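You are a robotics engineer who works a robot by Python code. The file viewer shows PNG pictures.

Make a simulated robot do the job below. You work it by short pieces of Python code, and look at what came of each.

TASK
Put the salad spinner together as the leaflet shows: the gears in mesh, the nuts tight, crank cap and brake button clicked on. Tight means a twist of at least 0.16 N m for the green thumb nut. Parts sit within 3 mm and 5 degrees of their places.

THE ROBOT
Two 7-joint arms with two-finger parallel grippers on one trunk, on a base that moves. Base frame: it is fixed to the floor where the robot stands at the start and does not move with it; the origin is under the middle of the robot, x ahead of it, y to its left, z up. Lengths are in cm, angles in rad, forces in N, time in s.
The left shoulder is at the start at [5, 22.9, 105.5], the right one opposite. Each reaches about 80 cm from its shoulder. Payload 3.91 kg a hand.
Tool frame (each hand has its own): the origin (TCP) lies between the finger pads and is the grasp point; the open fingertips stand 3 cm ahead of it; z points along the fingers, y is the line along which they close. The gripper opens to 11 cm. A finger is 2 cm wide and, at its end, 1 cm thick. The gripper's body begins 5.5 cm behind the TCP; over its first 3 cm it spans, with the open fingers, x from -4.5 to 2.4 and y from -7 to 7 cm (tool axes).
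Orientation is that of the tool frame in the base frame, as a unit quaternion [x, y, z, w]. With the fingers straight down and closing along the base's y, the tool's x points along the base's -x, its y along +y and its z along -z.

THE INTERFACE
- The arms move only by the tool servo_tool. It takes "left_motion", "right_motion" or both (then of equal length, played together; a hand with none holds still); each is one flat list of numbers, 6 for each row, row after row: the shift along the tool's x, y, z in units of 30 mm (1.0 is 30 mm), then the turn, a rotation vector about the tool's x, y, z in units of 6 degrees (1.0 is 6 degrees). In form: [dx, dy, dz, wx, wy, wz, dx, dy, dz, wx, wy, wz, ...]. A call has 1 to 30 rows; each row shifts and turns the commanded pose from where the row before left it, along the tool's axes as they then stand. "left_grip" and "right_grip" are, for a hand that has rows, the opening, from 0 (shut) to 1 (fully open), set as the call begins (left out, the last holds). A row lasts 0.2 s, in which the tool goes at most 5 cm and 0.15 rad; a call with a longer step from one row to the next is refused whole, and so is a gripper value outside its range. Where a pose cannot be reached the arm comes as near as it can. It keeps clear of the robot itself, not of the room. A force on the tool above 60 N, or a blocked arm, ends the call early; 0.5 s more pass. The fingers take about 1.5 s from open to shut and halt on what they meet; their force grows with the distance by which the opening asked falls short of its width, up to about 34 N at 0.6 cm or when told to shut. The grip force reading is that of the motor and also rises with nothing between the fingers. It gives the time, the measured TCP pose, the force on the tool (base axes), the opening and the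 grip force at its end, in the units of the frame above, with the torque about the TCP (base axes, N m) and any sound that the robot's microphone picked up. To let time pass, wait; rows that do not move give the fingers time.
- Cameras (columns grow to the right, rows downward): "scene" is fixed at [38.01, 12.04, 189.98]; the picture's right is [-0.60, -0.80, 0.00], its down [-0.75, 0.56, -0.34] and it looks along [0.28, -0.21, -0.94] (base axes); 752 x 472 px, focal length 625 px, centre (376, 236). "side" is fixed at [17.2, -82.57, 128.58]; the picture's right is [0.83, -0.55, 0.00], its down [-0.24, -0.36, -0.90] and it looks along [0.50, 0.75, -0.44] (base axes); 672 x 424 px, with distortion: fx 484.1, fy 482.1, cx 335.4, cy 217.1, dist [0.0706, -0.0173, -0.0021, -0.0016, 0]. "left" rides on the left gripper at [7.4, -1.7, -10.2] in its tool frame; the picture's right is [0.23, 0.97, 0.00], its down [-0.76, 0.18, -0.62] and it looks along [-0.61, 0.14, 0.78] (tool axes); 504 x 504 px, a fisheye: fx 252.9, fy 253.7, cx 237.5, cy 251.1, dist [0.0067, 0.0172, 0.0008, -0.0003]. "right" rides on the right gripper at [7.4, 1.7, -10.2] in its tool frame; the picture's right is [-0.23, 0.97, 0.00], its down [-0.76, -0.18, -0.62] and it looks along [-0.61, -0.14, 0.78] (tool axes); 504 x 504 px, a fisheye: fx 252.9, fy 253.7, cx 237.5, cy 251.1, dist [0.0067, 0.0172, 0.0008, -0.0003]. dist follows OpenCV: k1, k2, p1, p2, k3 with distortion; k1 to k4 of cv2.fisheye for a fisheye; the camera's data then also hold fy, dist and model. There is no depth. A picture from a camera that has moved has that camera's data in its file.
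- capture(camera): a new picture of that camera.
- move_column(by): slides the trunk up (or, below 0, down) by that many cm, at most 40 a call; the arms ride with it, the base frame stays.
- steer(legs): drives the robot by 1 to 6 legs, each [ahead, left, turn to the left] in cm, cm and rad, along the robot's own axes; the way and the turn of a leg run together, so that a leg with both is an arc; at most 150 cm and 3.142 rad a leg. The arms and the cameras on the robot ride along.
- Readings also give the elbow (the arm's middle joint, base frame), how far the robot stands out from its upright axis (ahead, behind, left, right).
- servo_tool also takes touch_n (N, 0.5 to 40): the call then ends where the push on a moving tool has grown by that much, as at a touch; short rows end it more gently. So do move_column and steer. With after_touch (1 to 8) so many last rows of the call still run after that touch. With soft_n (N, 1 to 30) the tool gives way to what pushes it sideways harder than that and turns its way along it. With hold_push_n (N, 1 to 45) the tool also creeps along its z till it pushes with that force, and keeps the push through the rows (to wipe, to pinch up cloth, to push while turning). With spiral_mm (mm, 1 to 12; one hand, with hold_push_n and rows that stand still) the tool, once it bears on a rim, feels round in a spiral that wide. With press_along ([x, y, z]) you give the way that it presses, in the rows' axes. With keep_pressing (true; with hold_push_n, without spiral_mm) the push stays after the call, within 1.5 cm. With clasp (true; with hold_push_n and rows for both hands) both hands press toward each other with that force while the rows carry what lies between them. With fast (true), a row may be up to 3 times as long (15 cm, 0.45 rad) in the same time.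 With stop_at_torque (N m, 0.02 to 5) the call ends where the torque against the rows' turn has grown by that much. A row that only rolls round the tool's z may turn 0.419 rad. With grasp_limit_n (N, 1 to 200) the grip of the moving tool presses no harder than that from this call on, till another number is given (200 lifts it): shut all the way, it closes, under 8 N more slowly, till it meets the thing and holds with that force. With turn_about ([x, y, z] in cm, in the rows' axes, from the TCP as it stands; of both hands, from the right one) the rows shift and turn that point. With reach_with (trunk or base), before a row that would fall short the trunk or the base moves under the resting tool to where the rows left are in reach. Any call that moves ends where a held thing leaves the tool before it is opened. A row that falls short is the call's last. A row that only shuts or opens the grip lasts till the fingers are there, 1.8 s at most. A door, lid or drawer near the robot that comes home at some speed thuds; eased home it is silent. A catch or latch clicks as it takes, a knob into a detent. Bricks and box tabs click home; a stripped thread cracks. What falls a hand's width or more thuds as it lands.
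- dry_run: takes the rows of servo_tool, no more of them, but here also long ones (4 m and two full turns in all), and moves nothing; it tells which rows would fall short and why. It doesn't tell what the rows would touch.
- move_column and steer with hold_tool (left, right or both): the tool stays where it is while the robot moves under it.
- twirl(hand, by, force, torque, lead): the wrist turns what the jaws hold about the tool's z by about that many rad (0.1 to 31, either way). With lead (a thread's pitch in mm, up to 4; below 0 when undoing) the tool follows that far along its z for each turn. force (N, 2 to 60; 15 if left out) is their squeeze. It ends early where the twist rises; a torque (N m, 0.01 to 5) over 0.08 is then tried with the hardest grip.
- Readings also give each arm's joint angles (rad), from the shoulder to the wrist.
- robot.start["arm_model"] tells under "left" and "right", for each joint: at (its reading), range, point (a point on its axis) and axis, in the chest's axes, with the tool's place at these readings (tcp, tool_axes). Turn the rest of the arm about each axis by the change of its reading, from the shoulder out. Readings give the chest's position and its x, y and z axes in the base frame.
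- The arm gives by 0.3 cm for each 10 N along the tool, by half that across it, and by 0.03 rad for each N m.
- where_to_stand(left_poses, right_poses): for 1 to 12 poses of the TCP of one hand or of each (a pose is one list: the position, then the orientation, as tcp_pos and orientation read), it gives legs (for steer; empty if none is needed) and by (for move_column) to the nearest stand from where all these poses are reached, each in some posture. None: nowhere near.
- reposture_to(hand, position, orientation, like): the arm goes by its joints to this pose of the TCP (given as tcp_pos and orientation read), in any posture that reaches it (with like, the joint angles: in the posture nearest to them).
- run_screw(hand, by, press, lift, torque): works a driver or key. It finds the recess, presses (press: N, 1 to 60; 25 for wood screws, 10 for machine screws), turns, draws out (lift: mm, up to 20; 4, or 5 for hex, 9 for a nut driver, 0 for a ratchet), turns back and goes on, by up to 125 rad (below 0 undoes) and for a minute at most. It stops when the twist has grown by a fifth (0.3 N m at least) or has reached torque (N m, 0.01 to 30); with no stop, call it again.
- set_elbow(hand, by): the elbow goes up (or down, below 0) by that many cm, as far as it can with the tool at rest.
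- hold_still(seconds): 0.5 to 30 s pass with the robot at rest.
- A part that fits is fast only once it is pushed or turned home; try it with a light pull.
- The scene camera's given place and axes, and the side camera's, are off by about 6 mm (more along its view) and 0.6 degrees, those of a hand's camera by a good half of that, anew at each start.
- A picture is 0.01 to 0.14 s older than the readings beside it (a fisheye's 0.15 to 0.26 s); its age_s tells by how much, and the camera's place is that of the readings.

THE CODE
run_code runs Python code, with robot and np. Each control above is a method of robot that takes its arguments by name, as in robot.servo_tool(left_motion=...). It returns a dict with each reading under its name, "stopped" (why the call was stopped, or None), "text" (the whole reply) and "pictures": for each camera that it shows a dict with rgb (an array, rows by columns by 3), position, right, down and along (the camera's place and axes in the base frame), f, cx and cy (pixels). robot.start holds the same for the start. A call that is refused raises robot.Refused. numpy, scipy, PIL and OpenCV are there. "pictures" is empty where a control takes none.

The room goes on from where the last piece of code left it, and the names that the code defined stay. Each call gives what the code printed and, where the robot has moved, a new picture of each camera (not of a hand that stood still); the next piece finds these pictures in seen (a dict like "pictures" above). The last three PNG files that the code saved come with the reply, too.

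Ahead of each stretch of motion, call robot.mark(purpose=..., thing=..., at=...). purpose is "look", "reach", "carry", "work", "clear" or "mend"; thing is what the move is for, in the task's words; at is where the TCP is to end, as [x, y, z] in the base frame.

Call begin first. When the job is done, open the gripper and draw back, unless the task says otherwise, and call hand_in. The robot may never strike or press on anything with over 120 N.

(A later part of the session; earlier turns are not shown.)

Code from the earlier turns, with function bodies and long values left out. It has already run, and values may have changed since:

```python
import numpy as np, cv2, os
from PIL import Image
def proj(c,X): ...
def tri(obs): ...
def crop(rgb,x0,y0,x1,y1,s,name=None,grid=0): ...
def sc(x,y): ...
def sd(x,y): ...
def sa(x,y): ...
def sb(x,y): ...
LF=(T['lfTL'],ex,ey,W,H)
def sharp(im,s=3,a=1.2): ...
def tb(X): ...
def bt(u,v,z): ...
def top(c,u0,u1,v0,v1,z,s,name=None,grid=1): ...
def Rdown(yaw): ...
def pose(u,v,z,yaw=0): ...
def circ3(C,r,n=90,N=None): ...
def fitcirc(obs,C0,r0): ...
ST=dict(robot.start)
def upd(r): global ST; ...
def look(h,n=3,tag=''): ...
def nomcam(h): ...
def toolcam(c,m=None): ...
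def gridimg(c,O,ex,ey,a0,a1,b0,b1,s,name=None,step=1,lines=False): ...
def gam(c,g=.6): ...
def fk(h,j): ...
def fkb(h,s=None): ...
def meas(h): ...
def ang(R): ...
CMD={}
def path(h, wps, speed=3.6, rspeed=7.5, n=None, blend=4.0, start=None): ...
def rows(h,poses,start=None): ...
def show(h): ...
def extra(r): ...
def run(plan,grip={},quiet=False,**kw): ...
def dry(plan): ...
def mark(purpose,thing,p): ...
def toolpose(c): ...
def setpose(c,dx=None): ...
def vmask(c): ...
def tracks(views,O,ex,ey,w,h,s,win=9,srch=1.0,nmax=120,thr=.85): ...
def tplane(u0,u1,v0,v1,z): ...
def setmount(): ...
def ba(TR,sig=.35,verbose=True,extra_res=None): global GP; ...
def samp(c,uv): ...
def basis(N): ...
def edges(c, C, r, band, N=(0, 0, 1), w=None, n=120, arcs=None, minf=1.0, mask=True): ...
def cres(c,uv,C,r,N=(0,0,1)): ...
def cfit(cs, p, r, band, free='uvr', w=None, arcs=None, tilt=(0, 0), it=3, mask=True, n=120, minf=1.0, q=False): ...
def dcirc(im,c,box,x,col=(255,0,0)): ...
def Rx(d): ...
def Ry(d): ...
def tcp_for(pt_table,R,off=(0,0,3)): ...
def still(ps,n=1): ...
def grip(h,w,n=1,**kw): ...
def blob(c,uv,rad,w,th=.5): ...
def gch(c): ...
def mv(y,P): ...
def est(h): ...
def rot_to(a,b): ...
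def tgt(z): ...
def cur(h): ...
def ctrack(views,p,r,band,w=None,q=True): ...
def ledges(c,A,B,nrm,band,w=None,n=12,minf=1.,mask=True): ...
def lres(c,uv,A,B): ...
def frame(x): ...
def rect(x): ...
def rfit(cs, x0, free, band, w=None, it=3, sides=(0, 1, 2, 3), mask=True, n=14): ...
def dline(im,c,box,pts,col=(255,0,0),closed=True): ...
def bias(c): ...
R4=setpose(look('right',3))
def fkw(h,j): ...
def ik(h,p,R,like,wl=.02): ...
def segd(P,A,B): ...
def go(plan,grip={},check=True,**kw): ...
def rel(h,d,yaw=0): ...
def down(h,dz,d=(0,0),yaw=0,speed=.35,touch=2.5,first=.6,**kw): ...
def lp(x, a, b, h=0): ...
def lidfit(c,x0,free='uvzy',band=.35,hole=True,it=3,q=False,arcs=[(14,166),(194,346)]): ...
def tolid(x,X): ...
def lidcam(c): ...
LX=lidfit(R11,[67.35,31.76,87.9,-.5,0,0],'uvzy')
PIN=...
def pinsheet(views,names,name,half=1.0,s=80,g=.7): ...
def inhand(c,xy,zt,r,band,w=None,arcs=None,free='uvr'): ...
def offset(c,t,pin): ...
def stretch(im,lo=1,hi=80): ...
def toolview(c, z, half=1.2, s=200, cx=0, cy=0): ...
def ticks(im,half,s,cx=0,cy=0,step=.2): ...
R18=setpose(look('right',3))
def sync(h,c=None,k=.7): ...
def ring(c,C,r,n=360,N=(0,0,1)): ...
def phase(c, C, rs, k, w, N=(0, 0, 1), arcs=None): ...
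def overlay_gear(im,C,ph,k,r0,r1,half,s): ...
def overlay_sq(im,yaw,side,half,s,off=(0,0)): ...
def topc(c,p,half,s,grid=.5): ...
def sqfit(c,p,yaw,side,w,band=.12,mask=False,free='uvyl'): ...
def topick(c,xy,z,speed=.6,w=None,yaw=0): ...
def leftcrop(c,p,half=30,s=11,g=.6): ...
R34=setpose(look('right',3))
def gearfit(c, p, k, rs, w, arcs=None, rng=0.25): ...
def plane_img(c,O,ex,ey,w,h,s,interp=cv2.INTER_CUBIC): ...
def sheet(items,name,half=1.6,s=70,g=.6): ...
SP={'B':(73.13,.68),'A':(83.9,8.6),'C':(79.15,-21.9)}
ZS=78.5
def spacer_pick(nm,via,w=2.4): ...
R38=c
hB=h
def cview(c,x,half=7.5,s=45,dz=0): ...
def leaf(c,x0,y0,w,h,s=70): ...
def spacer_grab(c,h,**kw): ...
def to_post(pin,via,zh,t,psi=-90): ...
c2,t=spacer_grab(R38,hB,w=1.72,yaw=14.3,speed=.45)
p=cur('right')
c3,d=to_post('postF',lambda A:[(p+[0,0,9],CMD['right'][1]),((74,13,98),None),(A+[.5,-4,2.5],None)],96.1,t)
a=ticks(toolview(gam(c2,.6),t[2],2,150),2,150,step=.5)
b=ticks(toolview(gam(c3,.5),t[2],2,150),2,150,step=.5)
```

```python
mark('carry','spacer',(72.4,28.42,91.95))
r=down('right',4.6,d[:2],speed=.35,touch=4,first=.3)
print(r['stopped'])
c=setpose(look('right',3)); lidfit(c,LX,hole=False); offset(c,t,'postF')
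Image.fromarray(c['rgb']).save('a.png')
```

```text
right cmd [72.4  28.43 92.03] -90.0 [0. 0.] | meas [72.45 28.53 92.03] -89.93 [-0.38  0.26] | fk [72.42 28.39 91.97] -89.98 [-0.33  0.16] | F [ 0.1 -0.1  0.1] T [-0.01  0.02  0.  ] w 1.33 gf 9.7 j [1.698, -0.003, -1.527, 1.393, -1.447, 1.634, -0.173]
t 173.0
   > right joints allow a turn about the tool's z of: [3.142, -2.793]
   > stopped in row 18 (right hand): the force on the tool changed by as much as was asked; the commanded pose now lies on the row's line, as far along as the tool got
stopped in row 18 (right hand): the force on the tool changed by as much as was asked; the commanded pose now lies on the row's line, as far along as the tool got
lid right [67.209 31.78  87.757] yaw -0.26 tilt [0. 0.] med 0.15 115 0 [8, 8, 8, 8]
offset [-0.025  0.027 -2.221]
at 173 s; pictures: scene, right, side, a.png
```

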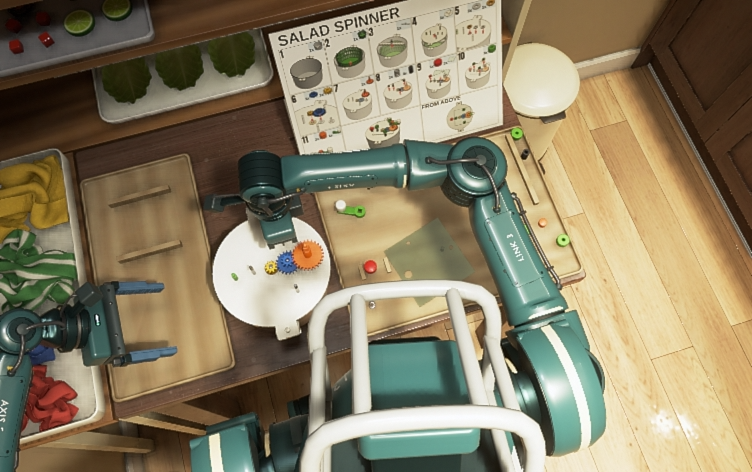

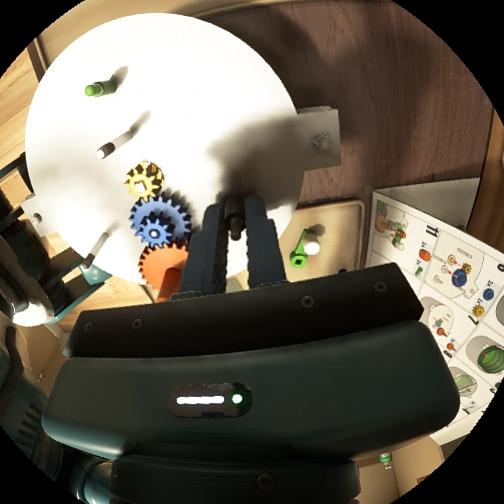

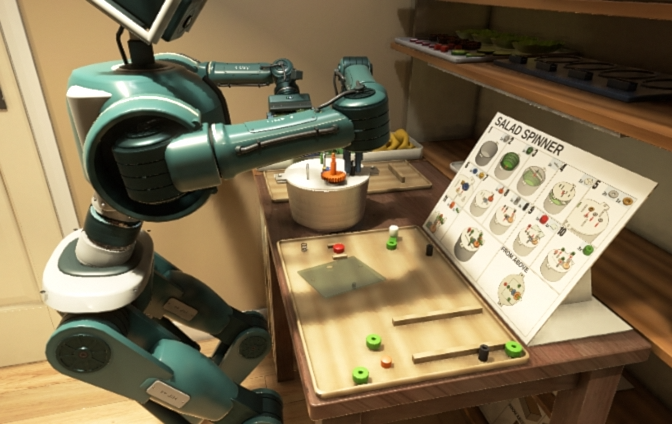

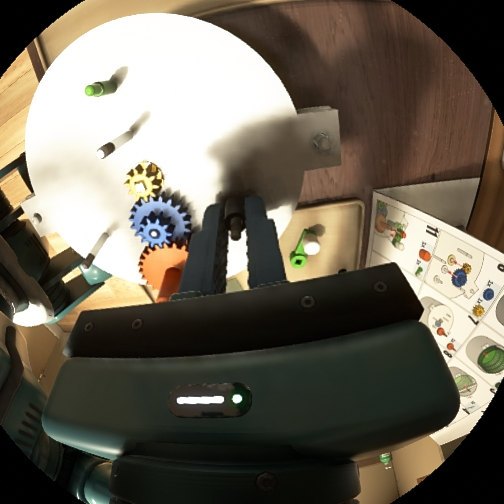

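```python
mark('clear','spacer',(72.4,28.43,95))
grip('right',2.4,quiet=True)
c,h=spacer_pick('A',[((72.4,28.43,97),None),((79,19,96),None)])
print(h)
```

```text
right cmd [83.9  8.6 82.8] -90.0 [0. 0.] | meas [83.9   8.65 82.7 ] -89.93 [-0.38  0.26] | fk [83.92  8.57 82.64] -89.88 [-0.29  0.23] | F [ 0.2 -1.  -0.7] T [-0.01 -0.01  0.02] w 2.44 gf 0.1 j [1.515, 0.415, -1.604, 1.316, -1.6, 1.504, -0.675]
t 176.7 stopped None chest [ 29.84  20.07 105.42]
   > left_mean force: [-0.18, -0.32, -0.4]
   > right_mean force: [0.11, -0.12, -0.26]
   > right joints allow a turn about the tool's z of: [3.665, -2.269]
circle [83.812  8.468 78.5  ] r 0.68 tilt [0. 0.] n [57] med 0.07
circle [83.815  8.481 78.5  ] r 0.41 tilt [0. 0.] n [120] med 0.07
[83.81533274  8.48143849 78.5         0.40969573  0.          0.        ]
at 177 s; pictures: scene, right, side, a.png
```

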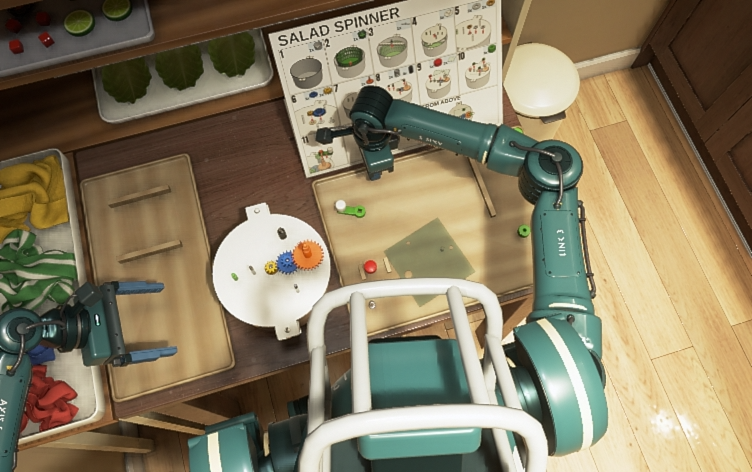

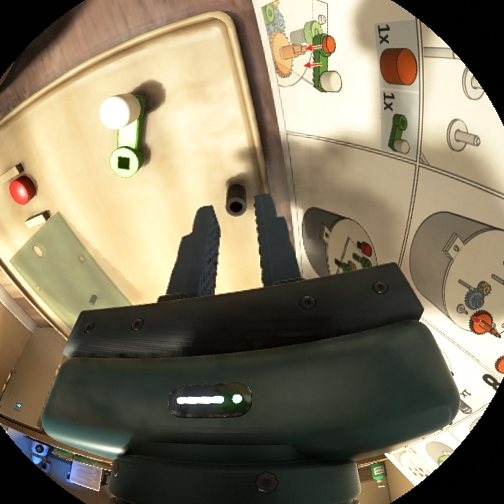

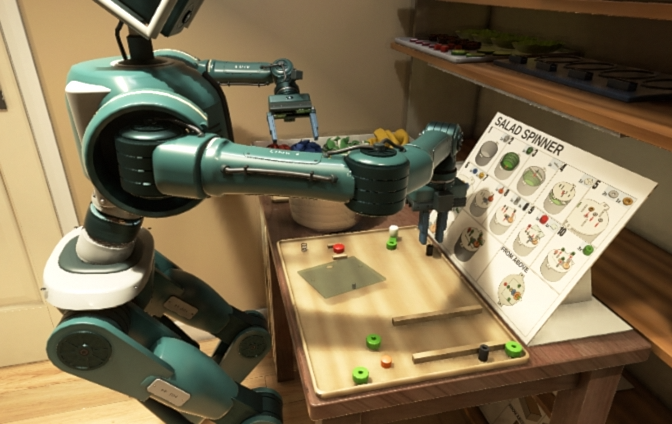

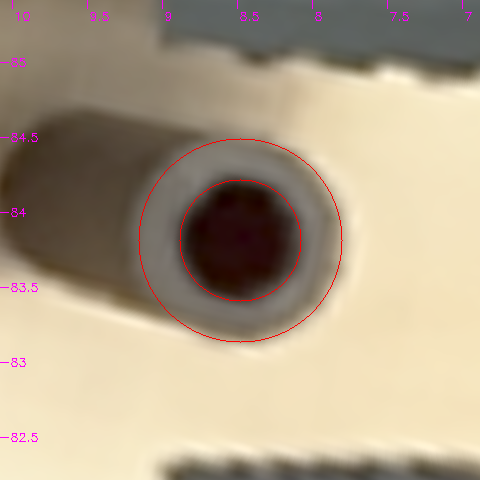

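```python
Image.fromarray(topc(c,(84.5,11,77.2),5,60)).save('a.png')
s=setpose(look('side',3)); Image.fromarray(topc(s,(84.5,2,77.2),10,30)).save('b.png')
```

```text
at 177 s; pictures: a.png, b.png
```

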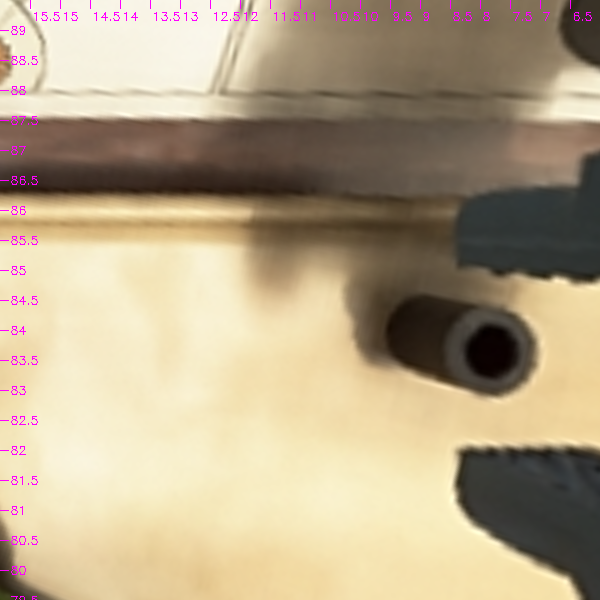

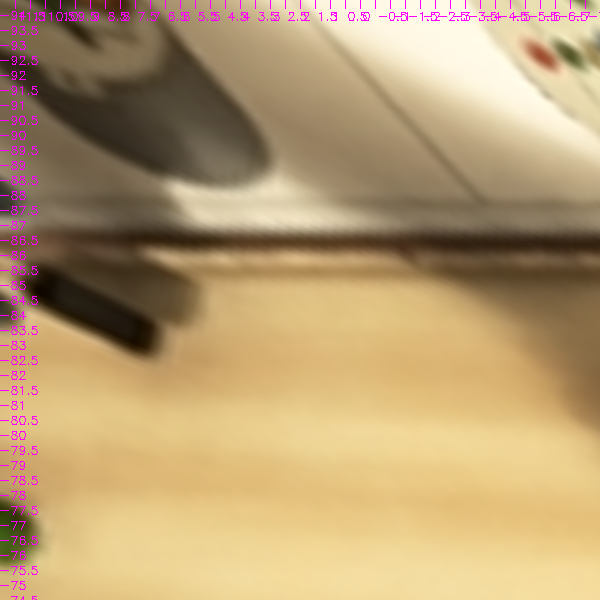

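```python
def spacer_grab(c,h,z=80.55,**kw):
    topick(c,h,z,**kw); r=grip('right',0,grasp_limit_n=12); assert 1.15<ST['right_grip_width']<1.5
    c2=setpose(look('right',3)); zt=tb(c2['P'])[2]-ZS
    t,x=inhand(c2,(0,0),zt,.41,.2,(1,1,1)); return c2,t
c2,t=spacer_grab(c,h,z=80.8,w=2.0)
Image.fromarray(topc(gam(c2,.6),tb(c2['P']+c2['R'].apply(t)),1.6,150)).save('a.png')
```

```text
right cmd [83.81  8.47 80.84] -90.0 [0. 0.] | meas [83.81  8.59 80.7 ] -89.77 [ 0.09 -0.07] | fk [83.79  8.27 80.68] -89.93 [ 0.03 -0.03] | F [-0.4  0.3 -0.5] T [0.02 0.01 0.  ] w 1.36 gf 10.2 j [1.485, 0.421, -1.62, 1.321, -1.627, 1.47, -0.672]
t 179.4 stopped None chest [ 29.83  20.07 105.42]
   > left_mean force: [0.08, -0.07, -0.05]
   > right_mean force: [-0.17, 0.17, 0.02]
   > right joints allow a turn about the tool's z of: [3.665, -2.269]
in hand [ 0.008 -0.039  2.293] r 0.413
at 179 s; pictures: scene, right, side, a.png
```

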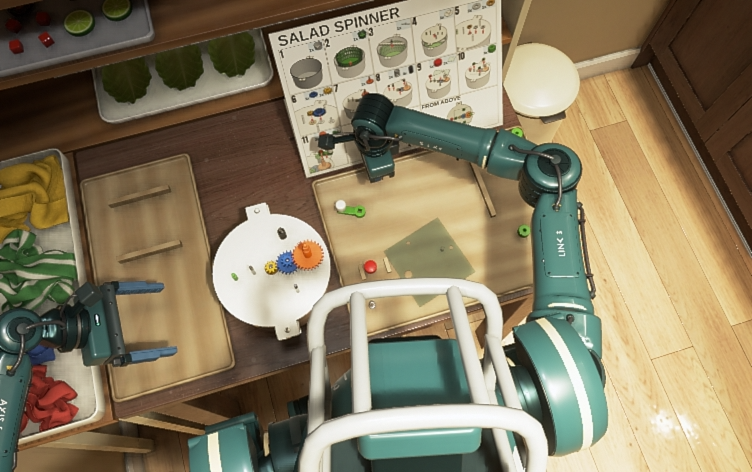

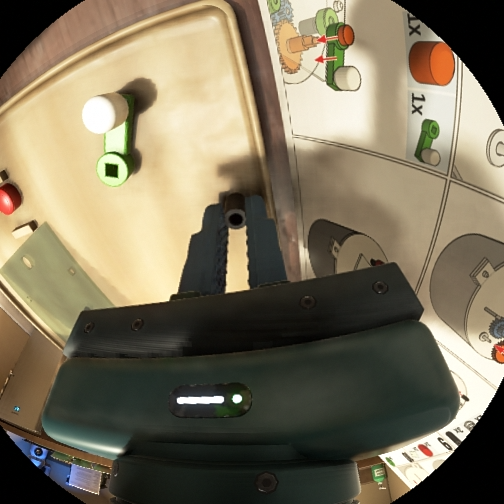

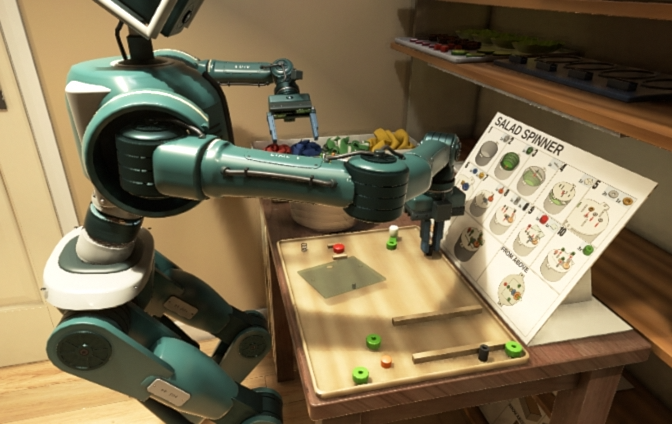

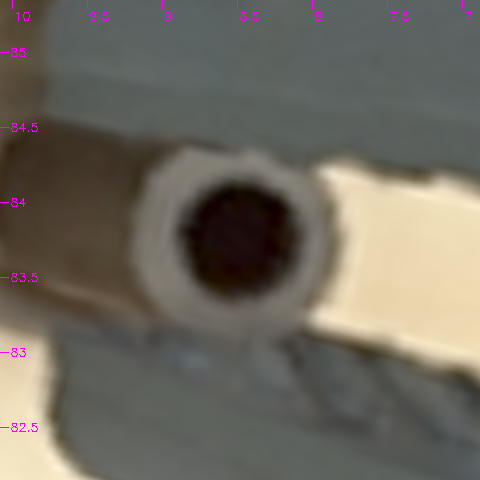

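```python
mark('carry','spacer',(67.25,34.62,92.2))
p0=cur('right')
c,d=to_post('postL',lambda A:[(p0+[-.3,0,7],None),((78,21,98),None),((70.5,33,98.5),None)],96.4,t)
t2,x=inhand(c,t[:2],t[2],.41,.2,(1,1,1))
Image.fromarray(c['rgb']).resize((1008,1008)).save('a.png')
```

```text
right cmd [67.32 34.61 96.4 ] -90.0 [0. 0.] | meas [67.37 34.63 96.53] -89.93 [-0.28  0.2 ] | fk [67.37 34.36 96.39] -89.94 [-0.26  0.17] | F [ 0.2 -0.3  0.9] T [ 0.02 -0.   -0.01] w 1.35 gf 9.9 j [1.768, -0.185, -1.459, 1.328, -1.395, 1.686, -0.042]
t 183.1 stopped None chest [ 29.83  20.07 105.42]
   > left_mean force: [-0.1, -0.13, 0.06]
   > right_mean force: [0.38, -0.02, -0.08]
   > right joints allow a turn about the tool's z of: [3.142, -2.967]
lid right [67.213 31.709 87.777] yaw -0.47 tilt [0. 0.] med 0.11 97 0 [8, 8, 8, 8]
offset [-0.07   0.181 -6.388]
in hand [-0.231  0.029  2.291] r 0.459
at 183 s; pictures: scene, right, side, a.png
```

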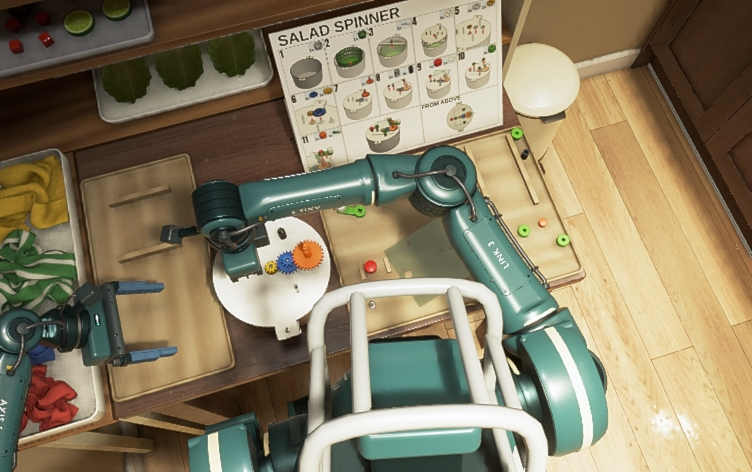

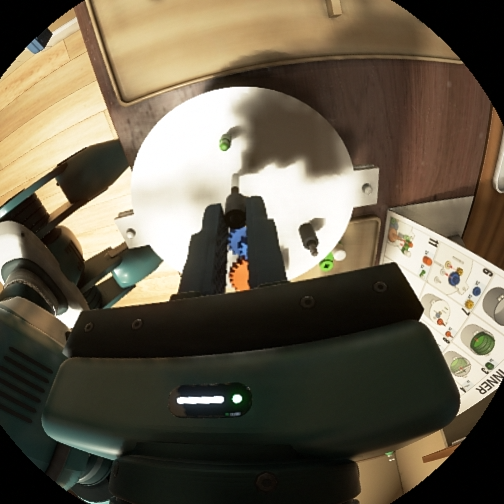

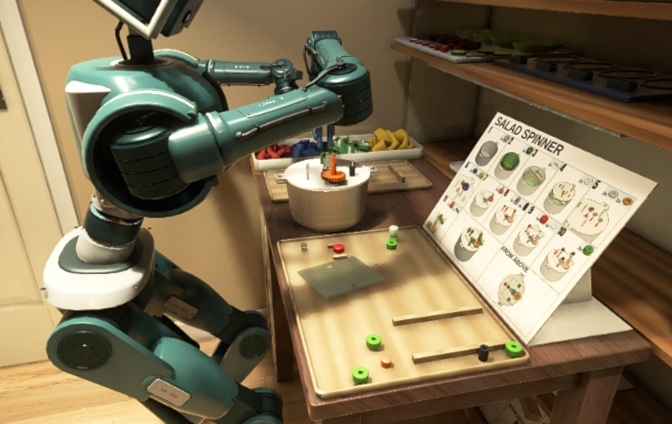

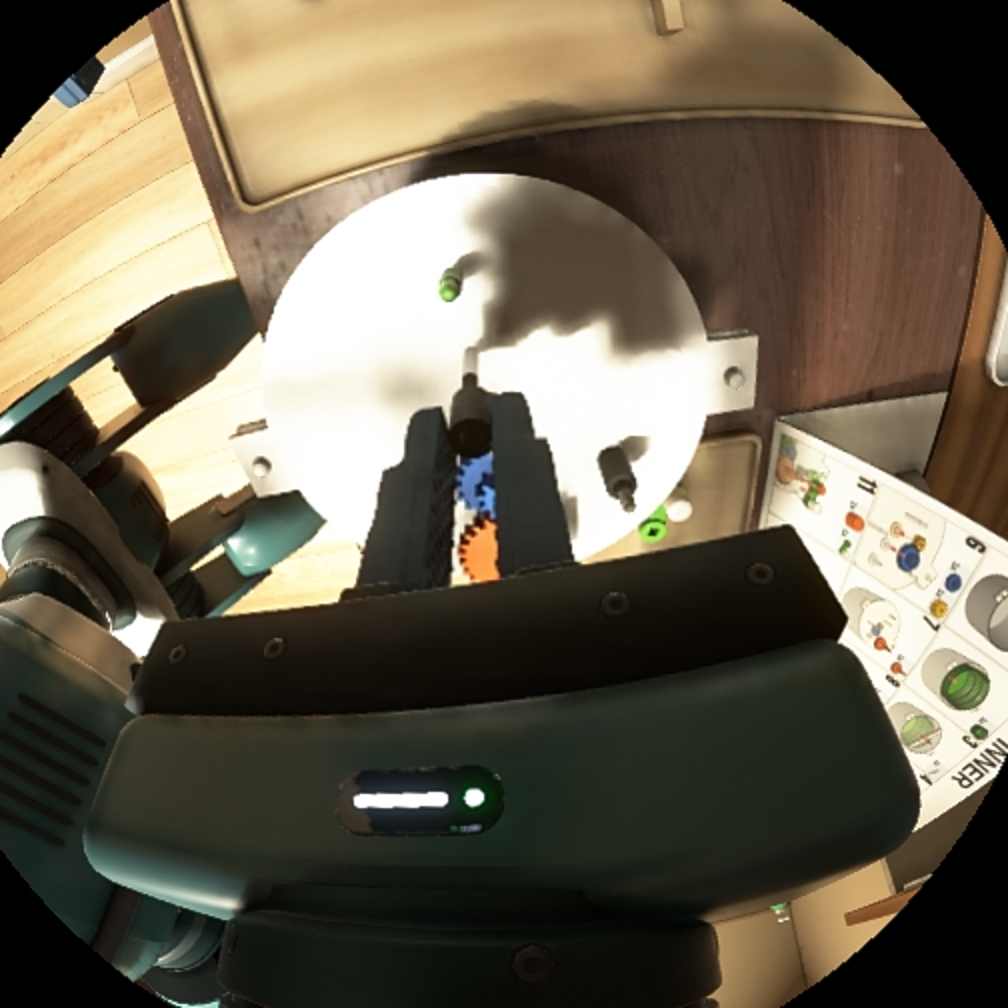

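```python
c=setpose(look('right',8)); lidfit(c,LX,hole=False); d=offset(c,t,'postL')
ims=[]
for cc,g in ((c2,.6),(c,.45)):
    a=gam(cc,g)['rgb'][165:245,195:275]; a=cv2.resize(np.clip(a,0,255).astype(np.uint8),None,fx=7,fy=7,interpolation=cv2.INTER_CUBIC)
    for zz,rr in ((t[2],.68),(t[2],.41),(t[2]+2.12,.68)):
        th=np.linspace(0,2*np.pi,40); P=cc['P']+cc['R'].apply(np.c_[t[0]+rr*np.cos(th),t[1]+rr*np.sin(th),np.full(40,zz)])
        q=(np.array([proj(cc,p) for p in P]).reshape(-1,2)-[195,165]+.5)*7-.5
        for x_,y_ in q: cv2.circle(a,(int(round(x_)),int(round(y_))),1,(255,0,0),-1)
    ims.append(a)
Image.fromarray(np.hstack(ims)).save('a.png')
```

```text
lid right [67.216 31.707 87.769] yaw -0.47 tilt [0. 0.] med 0.11 100 0 [8, 8, 8, 8]
offset [-0.067  0.18  -6.396]
at 183 s; pictures: a.png
```

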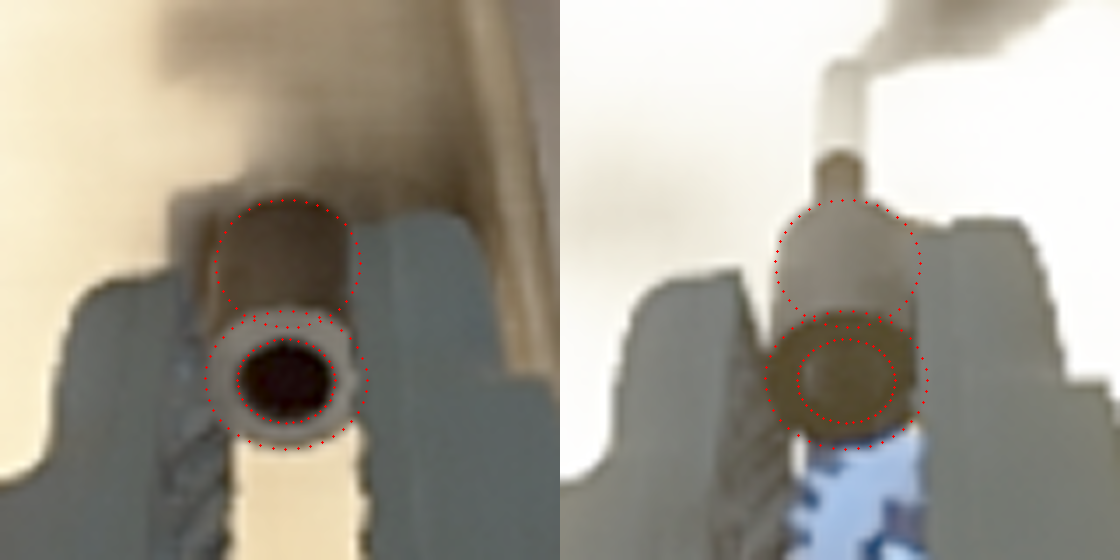

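```python
r=down('right',4.6,d[:2],speed=.35,touch=4,first=.3)
c=setpose(look('right',3)); lidfit(c,LX,hole=False); offset(c,t,'postL')
```

```text
right cmd [67.25 34.79 92.23] -90.0 [0. 0.] | meas [67.3  34.61 92.25] -89.93 [-0.28  0.2 ] | fk [67.28 34.56 92.14] -89.95 [-0.27  0.22] | F [ 0.5 -0.5  1.8] T [ 0.   -0.01 -0.02] w 1.35 gf 10.3 j [1.7, -0.183, -1.522, 1.361, -1.447, 1.618, -0.026]
t 187.2
   > right joints allow a turn about the tool's z of: [3.316, -2.967]
   > stopped in row 18 (right hand): the force on the tool changed by as much as was asked; the commanded pose now lies on the row's line, as far along as the tool got
lid right [67.228 31.626 87.716] yaw -0.51 tilt [0. 0.] med 0.15 83 0 [8, 8, 8, 8]
offset [ 0.02  -0.015 -2.194]
at 187 s; pictures: scene, right, side
```

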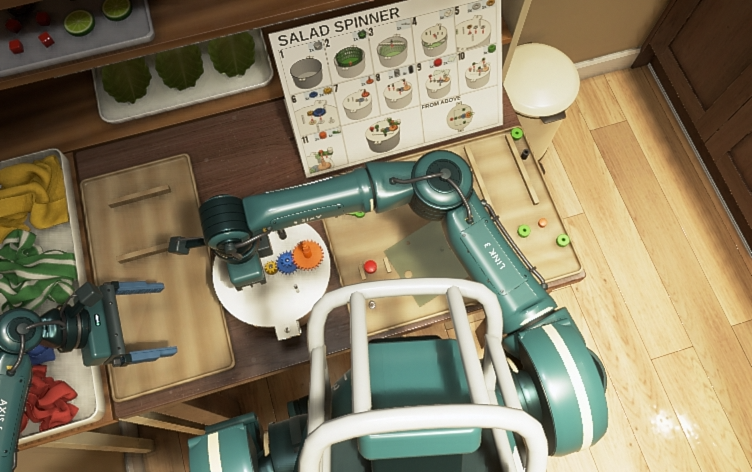

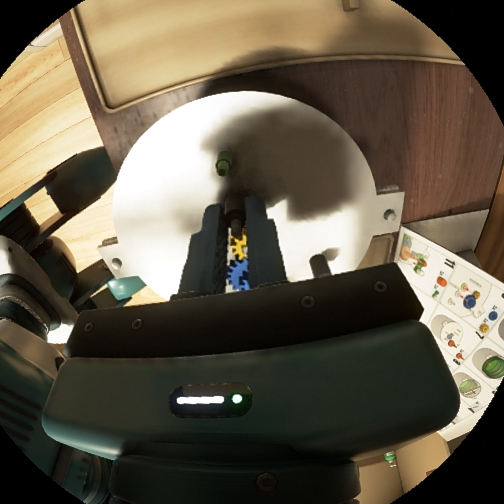

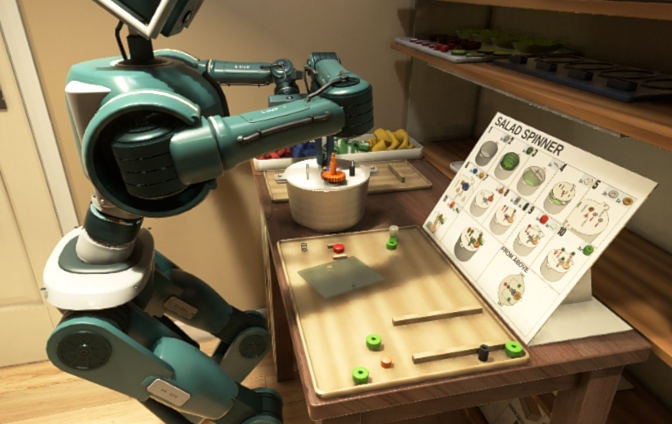

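```python
mark('clear','spacer',(67.25,34.79,96))
grip('right',2.4,quiet=True)
c,h=spacer_pick('C',[((67.25,34.79,99),None),((74,24,99.5),None),((79,-14,94),None)])
print(h)
Image.fromarray(topc(c,(79.5,-21,77.3),5,60)).save('b.png')
```

```text
right cmd [ 79.15 -21.9   82.8 ] -90.0 [0. 0.] | meas [ 79.19 -22.03  82.59] -89.93 [-0.28  0.2 ] | fk [ 79.26 -22.07  82.66] -89.9 [-0.34  0.19] | F [ 0.2 -0.6  0. ] T [-0.04  0.03 -0.03] w 2.43 gf 0.2 j [1.429, 1.103, -1.501, 1.428, -1.621, 1.51, -1.253]
t 193.4 stopped None chest [ 29.95  20.13 105.84]
   > left_mean force: [0.01, 0.21, -0.11]
   > right_mean force: [-0.13, -0.08, -0.01]
   > right joints allow a turn about the tool's z of: [4.189, -1.745]
circle [ 79.066 -21.889  78.5  ] r 0.68 tilt [0. 0.] n [57] med 0.71
circle [ 79.07  -22.173  78.5  ] r 0.41 tilt [0. 0.] n [120] med 0.1
[ 79.06991063 -22.17291628  78.5          0.41028784   0.
   0.        ]
at 193 s; pictures: scene, right, side, a.png, b.png
```

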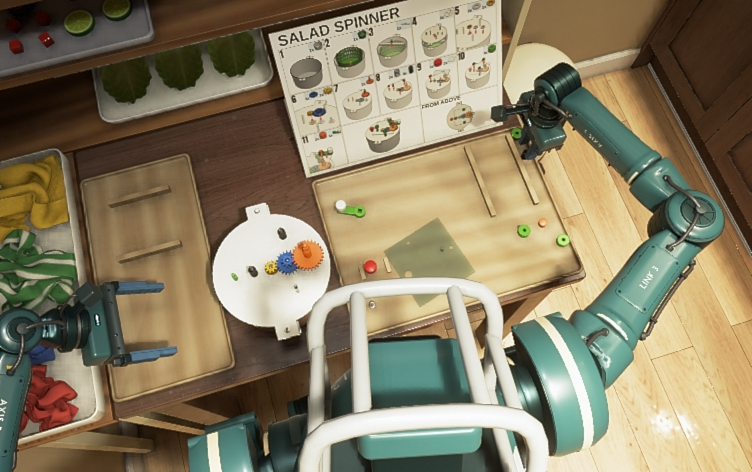

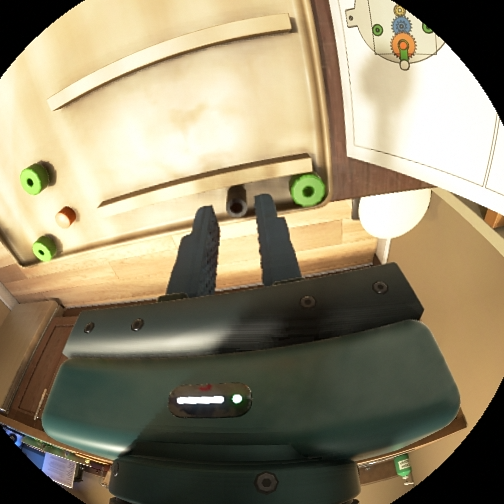

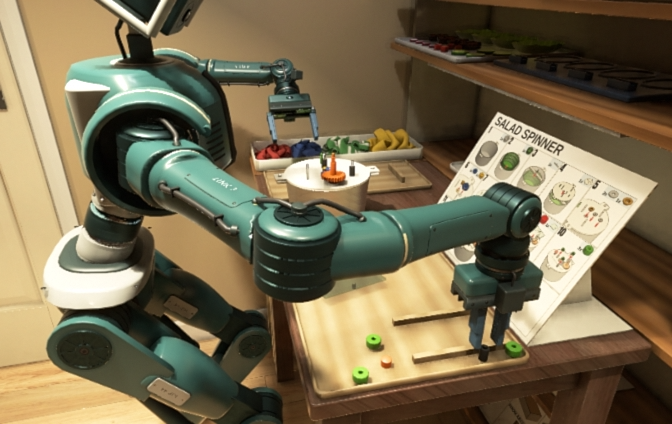

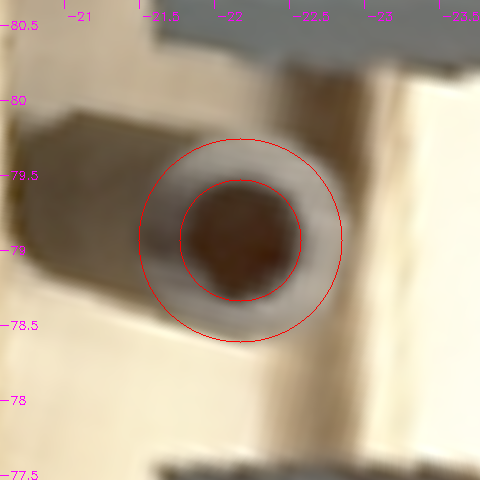

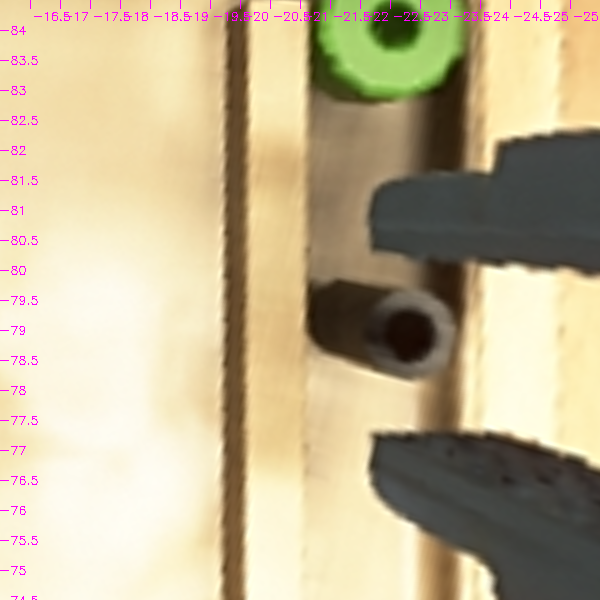

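```python
cC1=setpose(look('right',6))
c2,t=spacer_grab(c,h,z=80.8,w=2.2)
cC2=setpose(look('right',6))
Image.fromarray(topc(gam(c2,.6),tb(c2['P']+c2['R'].apply(t)),1.6,150)).save('a.png')
```

```text
right cmd [ 79.07 -22.14  80.86] -90.0 [0. 0.] | meas [ 79.03 -22.33  80.8 ] -89.93 [-0.28  0.2 ] | fk [ 79.11 -22.27  80.86] -89.93 [-0.28  0.1 ] | F [-0.4 -0.4 -0.9] T [ 0.02  0.02 -0.01] w 1.34 gf 9.8 j [1.395, 1.103, -1.51, 1.422, -1.632, 1.468, -1.257]
t 196.0 stopped None chest [ 29.94  20.13 105.84]
   > left_mean force: [0.19, -0.09, -0.18]
   > right_mean force: [-0.01, 0.03, 0.02]
   > right joints allow a turn about the tool's z of: [4.189, -1.745]
in hand [0.023 0.056 2.303] r 0.534
at 196 s; pictures: scene, right, side, a.png
```

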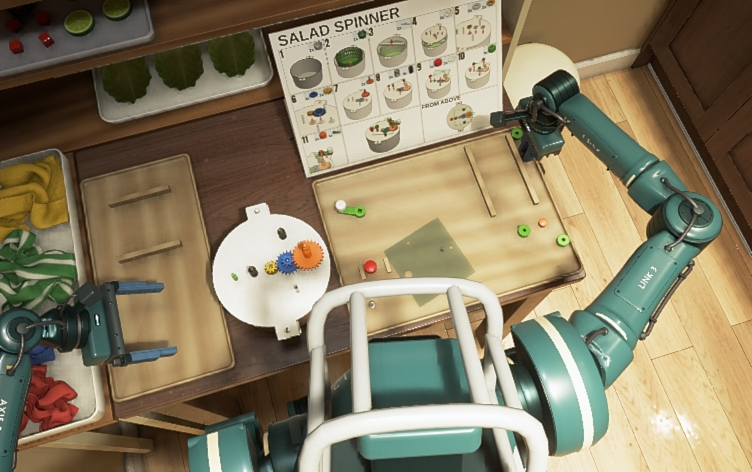

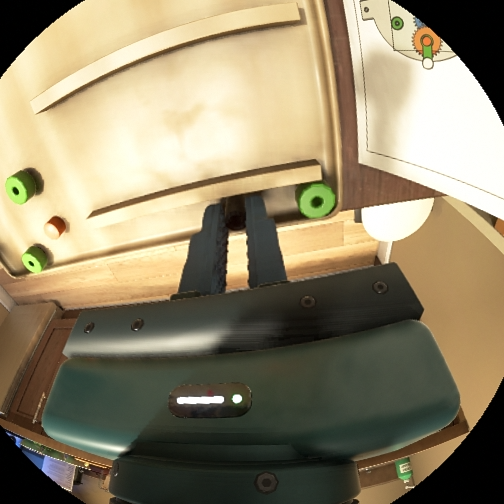

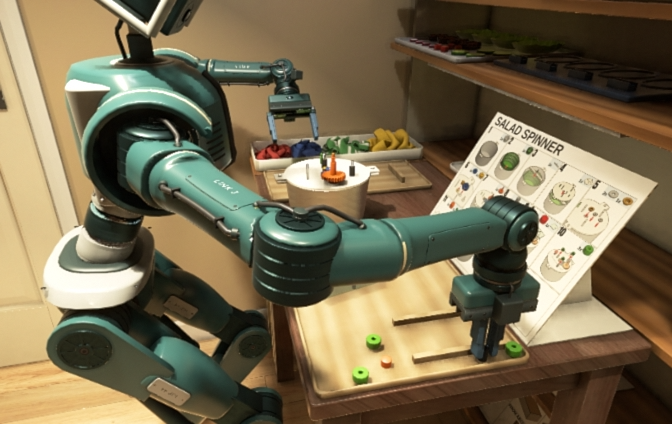

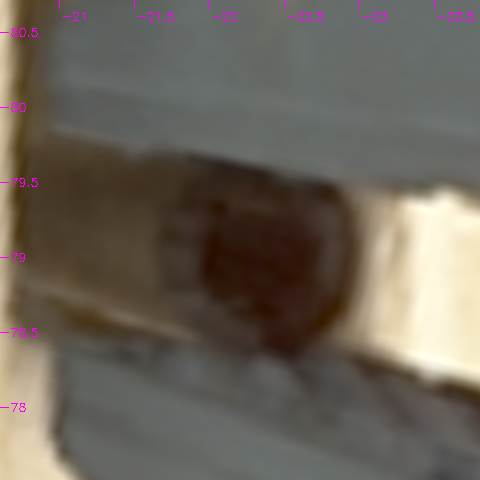

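```python
t=np.array([0.0,-.035,2.3])
mark('carry','spacer',(62.05,28.35,92.2))
p0=cur('right')
c,d=to_post('postN',lambda A:[(p0+[0,0,7],None),((69,4,96.5),None),((62,22,98.5),None)],96.4,t)
def ovl(cs,t,circ,g=.45,box=(165,245,195,275),k=7):
    ims=[]
    for cc in cs:
        a=gam(cc,g)['rgb'][box[0]:box[1],box[2]:box[3]]; a=cv2.resize(np.clip(a,0,255).astype(np.uint8),None,fx=k,fy=k,interpolation=cv2.INTER_CUBIC)
        for dz,rr in circ:
            th=np.linspace(0,2*np.pi,40); P=cc['P']+cc['R'].apply(np.c_[t[0]+rr*np.cos(th),t[1]+rr*np.sin(th),np.full(40,t[2]+dz)])
            q=(np.array([proj(cc,p) for p in P]).reshape(-1,2)-[box[2],box[0]]+.5)*k-.5
            for x_,y_ in q: cv2.circle(a,(int(round(x_)),int(round(y_))),1,(255,0,0),-1)
        ims.append(a)
    Image.fromarray(np.hstack(ims)).save('a.png')
ovl([cC2,c],t,((0,.68),(0,.41),(2.12,.68)))
```

```text
right cmd [62.06 28.37 96.4 ] -90.0 [0. 0.] | meas [62.11 28.32 96.58] -89.93 [-0.28  0.2 ] | fk [62.07 28.25 96.49] -89.98 [-0.33  0.15] | F [-0.4  0.4  0.2] T [ 0.01 -0.02  0.02] w 1.34 gf 10.1 j [1.792, 0.021, -1.447, 1.731, -1.326, 1.656, 0.159]
t 201.1 stopped None chest [ 29.85  20.17 105.33]
   > left_mean force: [-0.08, 0.05, 0.25]
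   > right_mean force: [-0.12, -0.27, -0.7]
   > right joints allow a turn about the tool's z of: [3.491, -3.142]
lid right [67.253 31.691 87.763] yaw -0.53 tilt [0. 0.] med 0.16 101 0 [8, 8, 8, 8]
offset [-0.033  0.129 -6.465]
at 201 s; pictures: scene, right, side, a.png
```

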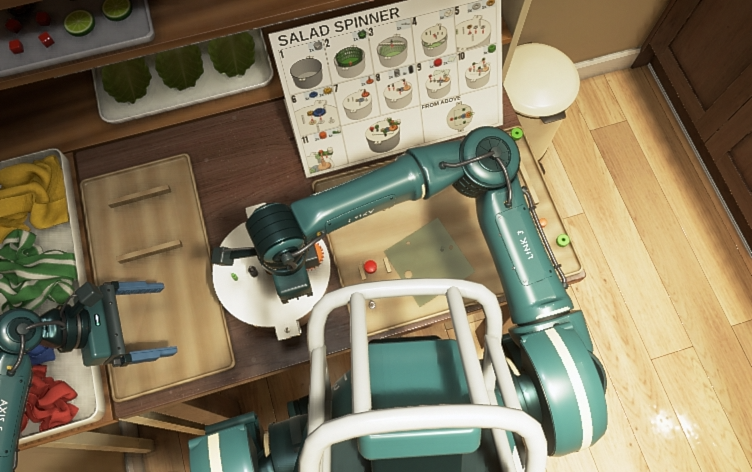

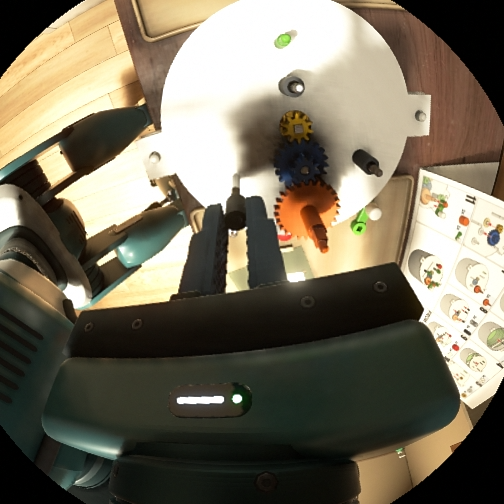

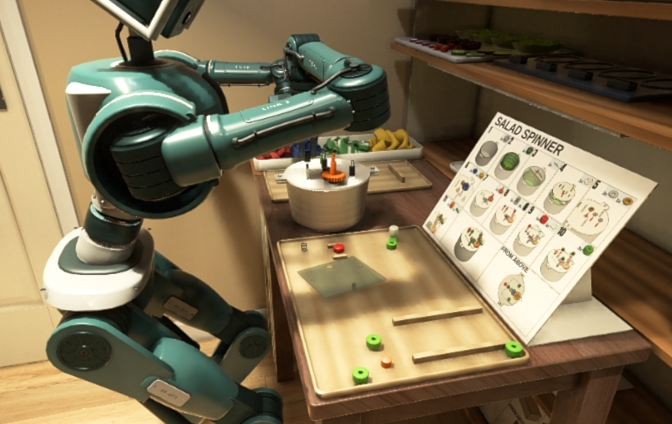

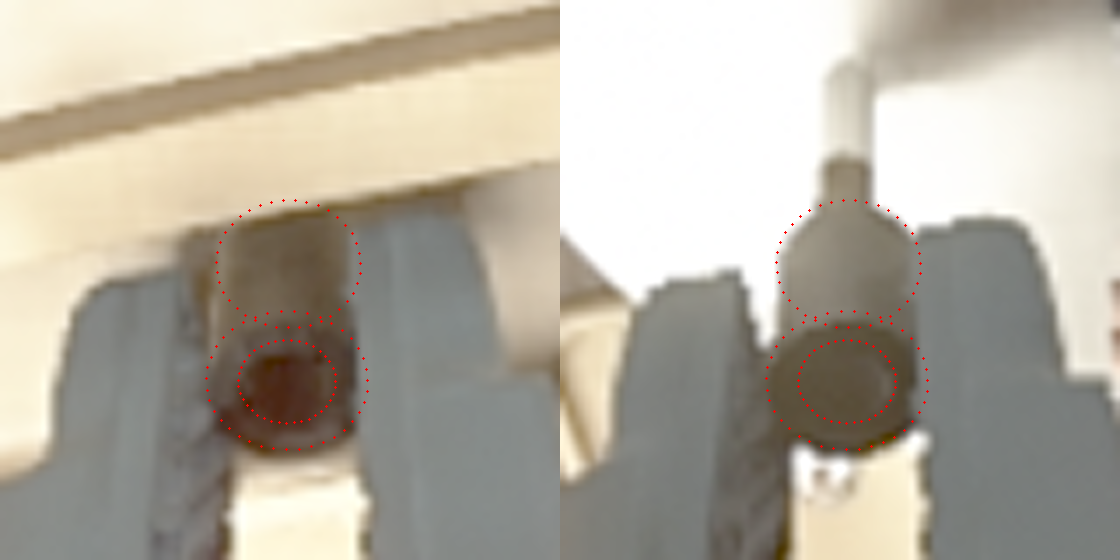

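```python
t=np.array([-.08,-.02,2.3]); d=offset(c,t,'postN')
r=down('right',4.65,d[:2],speed=.35,touch=4,first=.3)
c=setpose(look('right',3)); lidfit(c,LX,hole=False); offset(c,t,'postN')
s=setpose(look('scene',4))
Image.fromarray(np.hstack([topc(s,(61,15.5,77.5),6,50),topc(setpose(look('side',4)),(61,15.5,77.5),6,50)])).save('a.png')
```

```text
offset [-0.048  0.209 -6.465]
right cmd [62.01 28.57 92.21] -90.0 [0. 0.] | meas [62.02 28.42 92.15] -89.93 [-0.28  0.2 ] | fk [62.01 28.42 92.2 ] -89.93 [-0.22  0.14] | F [-0.4  0.1  0.6] T [-0.01 -0.01  0.03] w 1.34 gf 9.6 j [1.726, 0.019, -1.52, 1.765, -1.405, 1.59, 0.175]
t 205.1
   > right joints allow a turn about the tool's z of: [3.491, -3.142]
   > stopped in row 17 (right hand): the force on the tool changed by as much as was asked; the commanded pose now lies on the row's line, as far along as the tool got
lid right [67.177 31.672 87.792] yaw -0.46 tilt [0. 0.] med 0.16 66 0 [8, 7, 8, 8]
offset [ 0.018  0.058 -2.111]
at 205 s; pictures: scene, right, side, a.png
```

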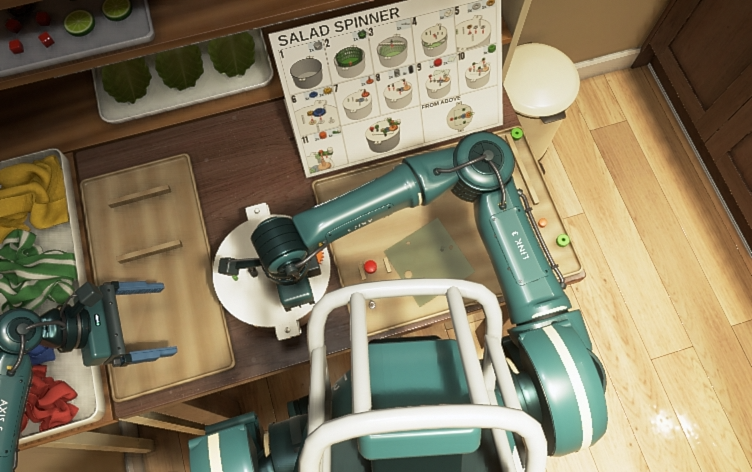

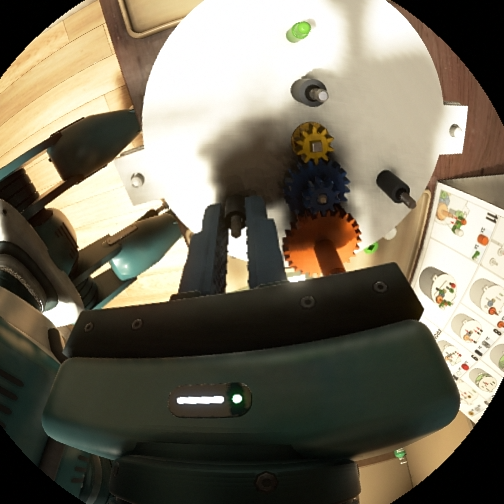

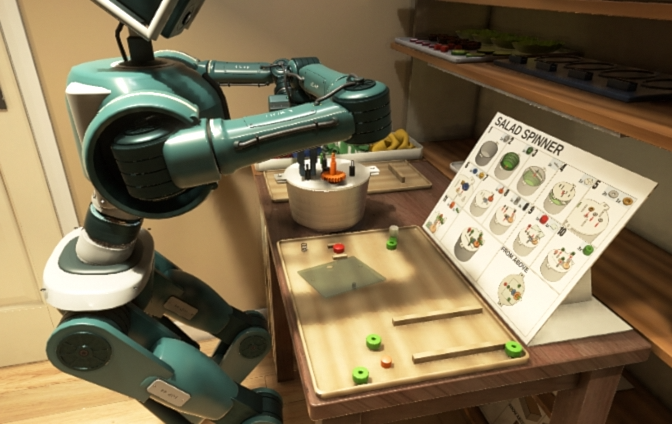

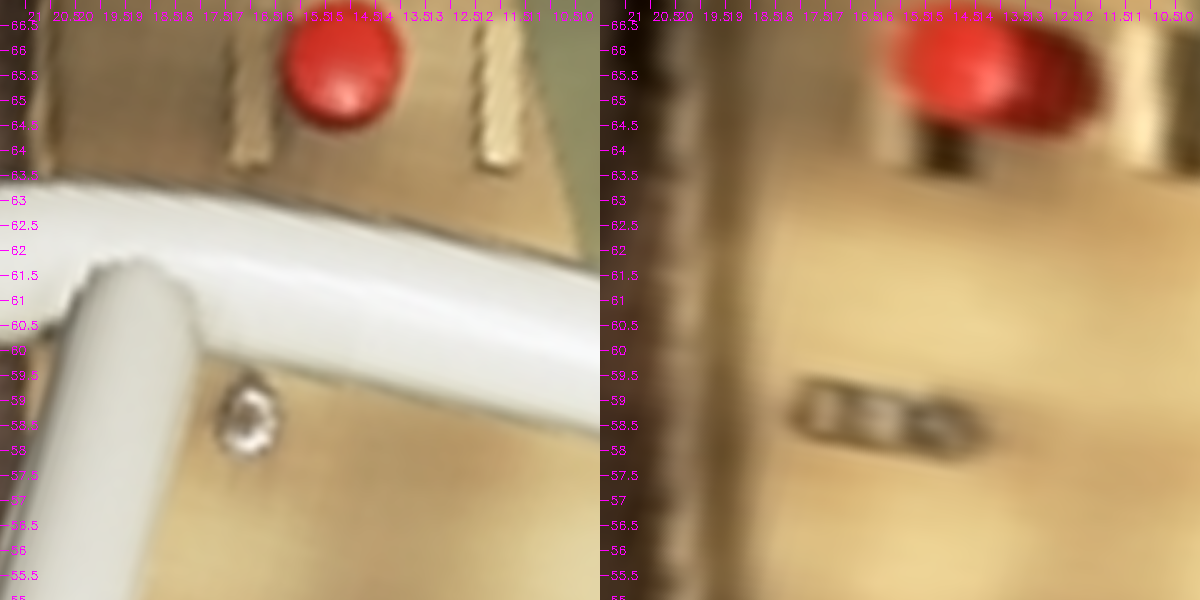

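```python
l=setpose(look('left',3)); Image.fromarray(np.clip(gam(l,.7)['rgb'],0,255).astype(np.uint8)).resize((1008,1008)).save('a.png')
sd=setpose(look('side',4))
Image.fromarray(np.clip(gam(sd,.6)['rgb'][30:200,200:420],0,255).astype(np.uint8)).resize((1100,850),Image.BICUBIC).save('b.png')
Image.fromarray(np.clip(gam(s,.6)['rgb'][180:400,20:340],0,255).astype(np.uint8)).resize((1280,880),Image.BICUBIC).save('c.png')
print(robot.start['arm_model']['right'])
```

```text
{'at': [-0.13806, 2.19178, 0.62448, 1.80083, -0.8519, 1.79088, -2.58239], 'range': [[-1.15192, 2.96706], [-0.40143, 2.56563], [-2.56563, 2.56563], [0.03491, 2.51327], [-2.86234, 2.86234], [-2.00713, 2.00713], [-3.00197, 3.00197]], 'point': [[5.0, -16.46, 0.0], [5.0, -22.9, 0.0], [5.74, -30.46, 5.36], [9.22, -47.43, 18.58], [17.72, -43.9, 21.97], [34.61, -33.36, 26.42], [34.61, -33.37, 20.92]], 'axis': [[0.0, -1.0, 0.0], [-0.9905, 0.0, 0.1377], [0.0801, -0.8133, 0.5763], [-0.4882, 0.472, 0.7341], [0.8279, 0.5166, 0.2185], [-0.5293, 0.8484, -0.0004], [0.0004, -0.0002, -1.0]], 'slides': [False, False, False, False, False, False, False], 'tcp': [34.62, -33.37, 7.42], 'tool_axes': [[-1.0, 0.0014, -0.0004], [0.0014, 1.0, -0.0002], [0.0004, -0.0002, -1.0]]}
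at 205 s; pictures: a.png, b.png, c.png
```

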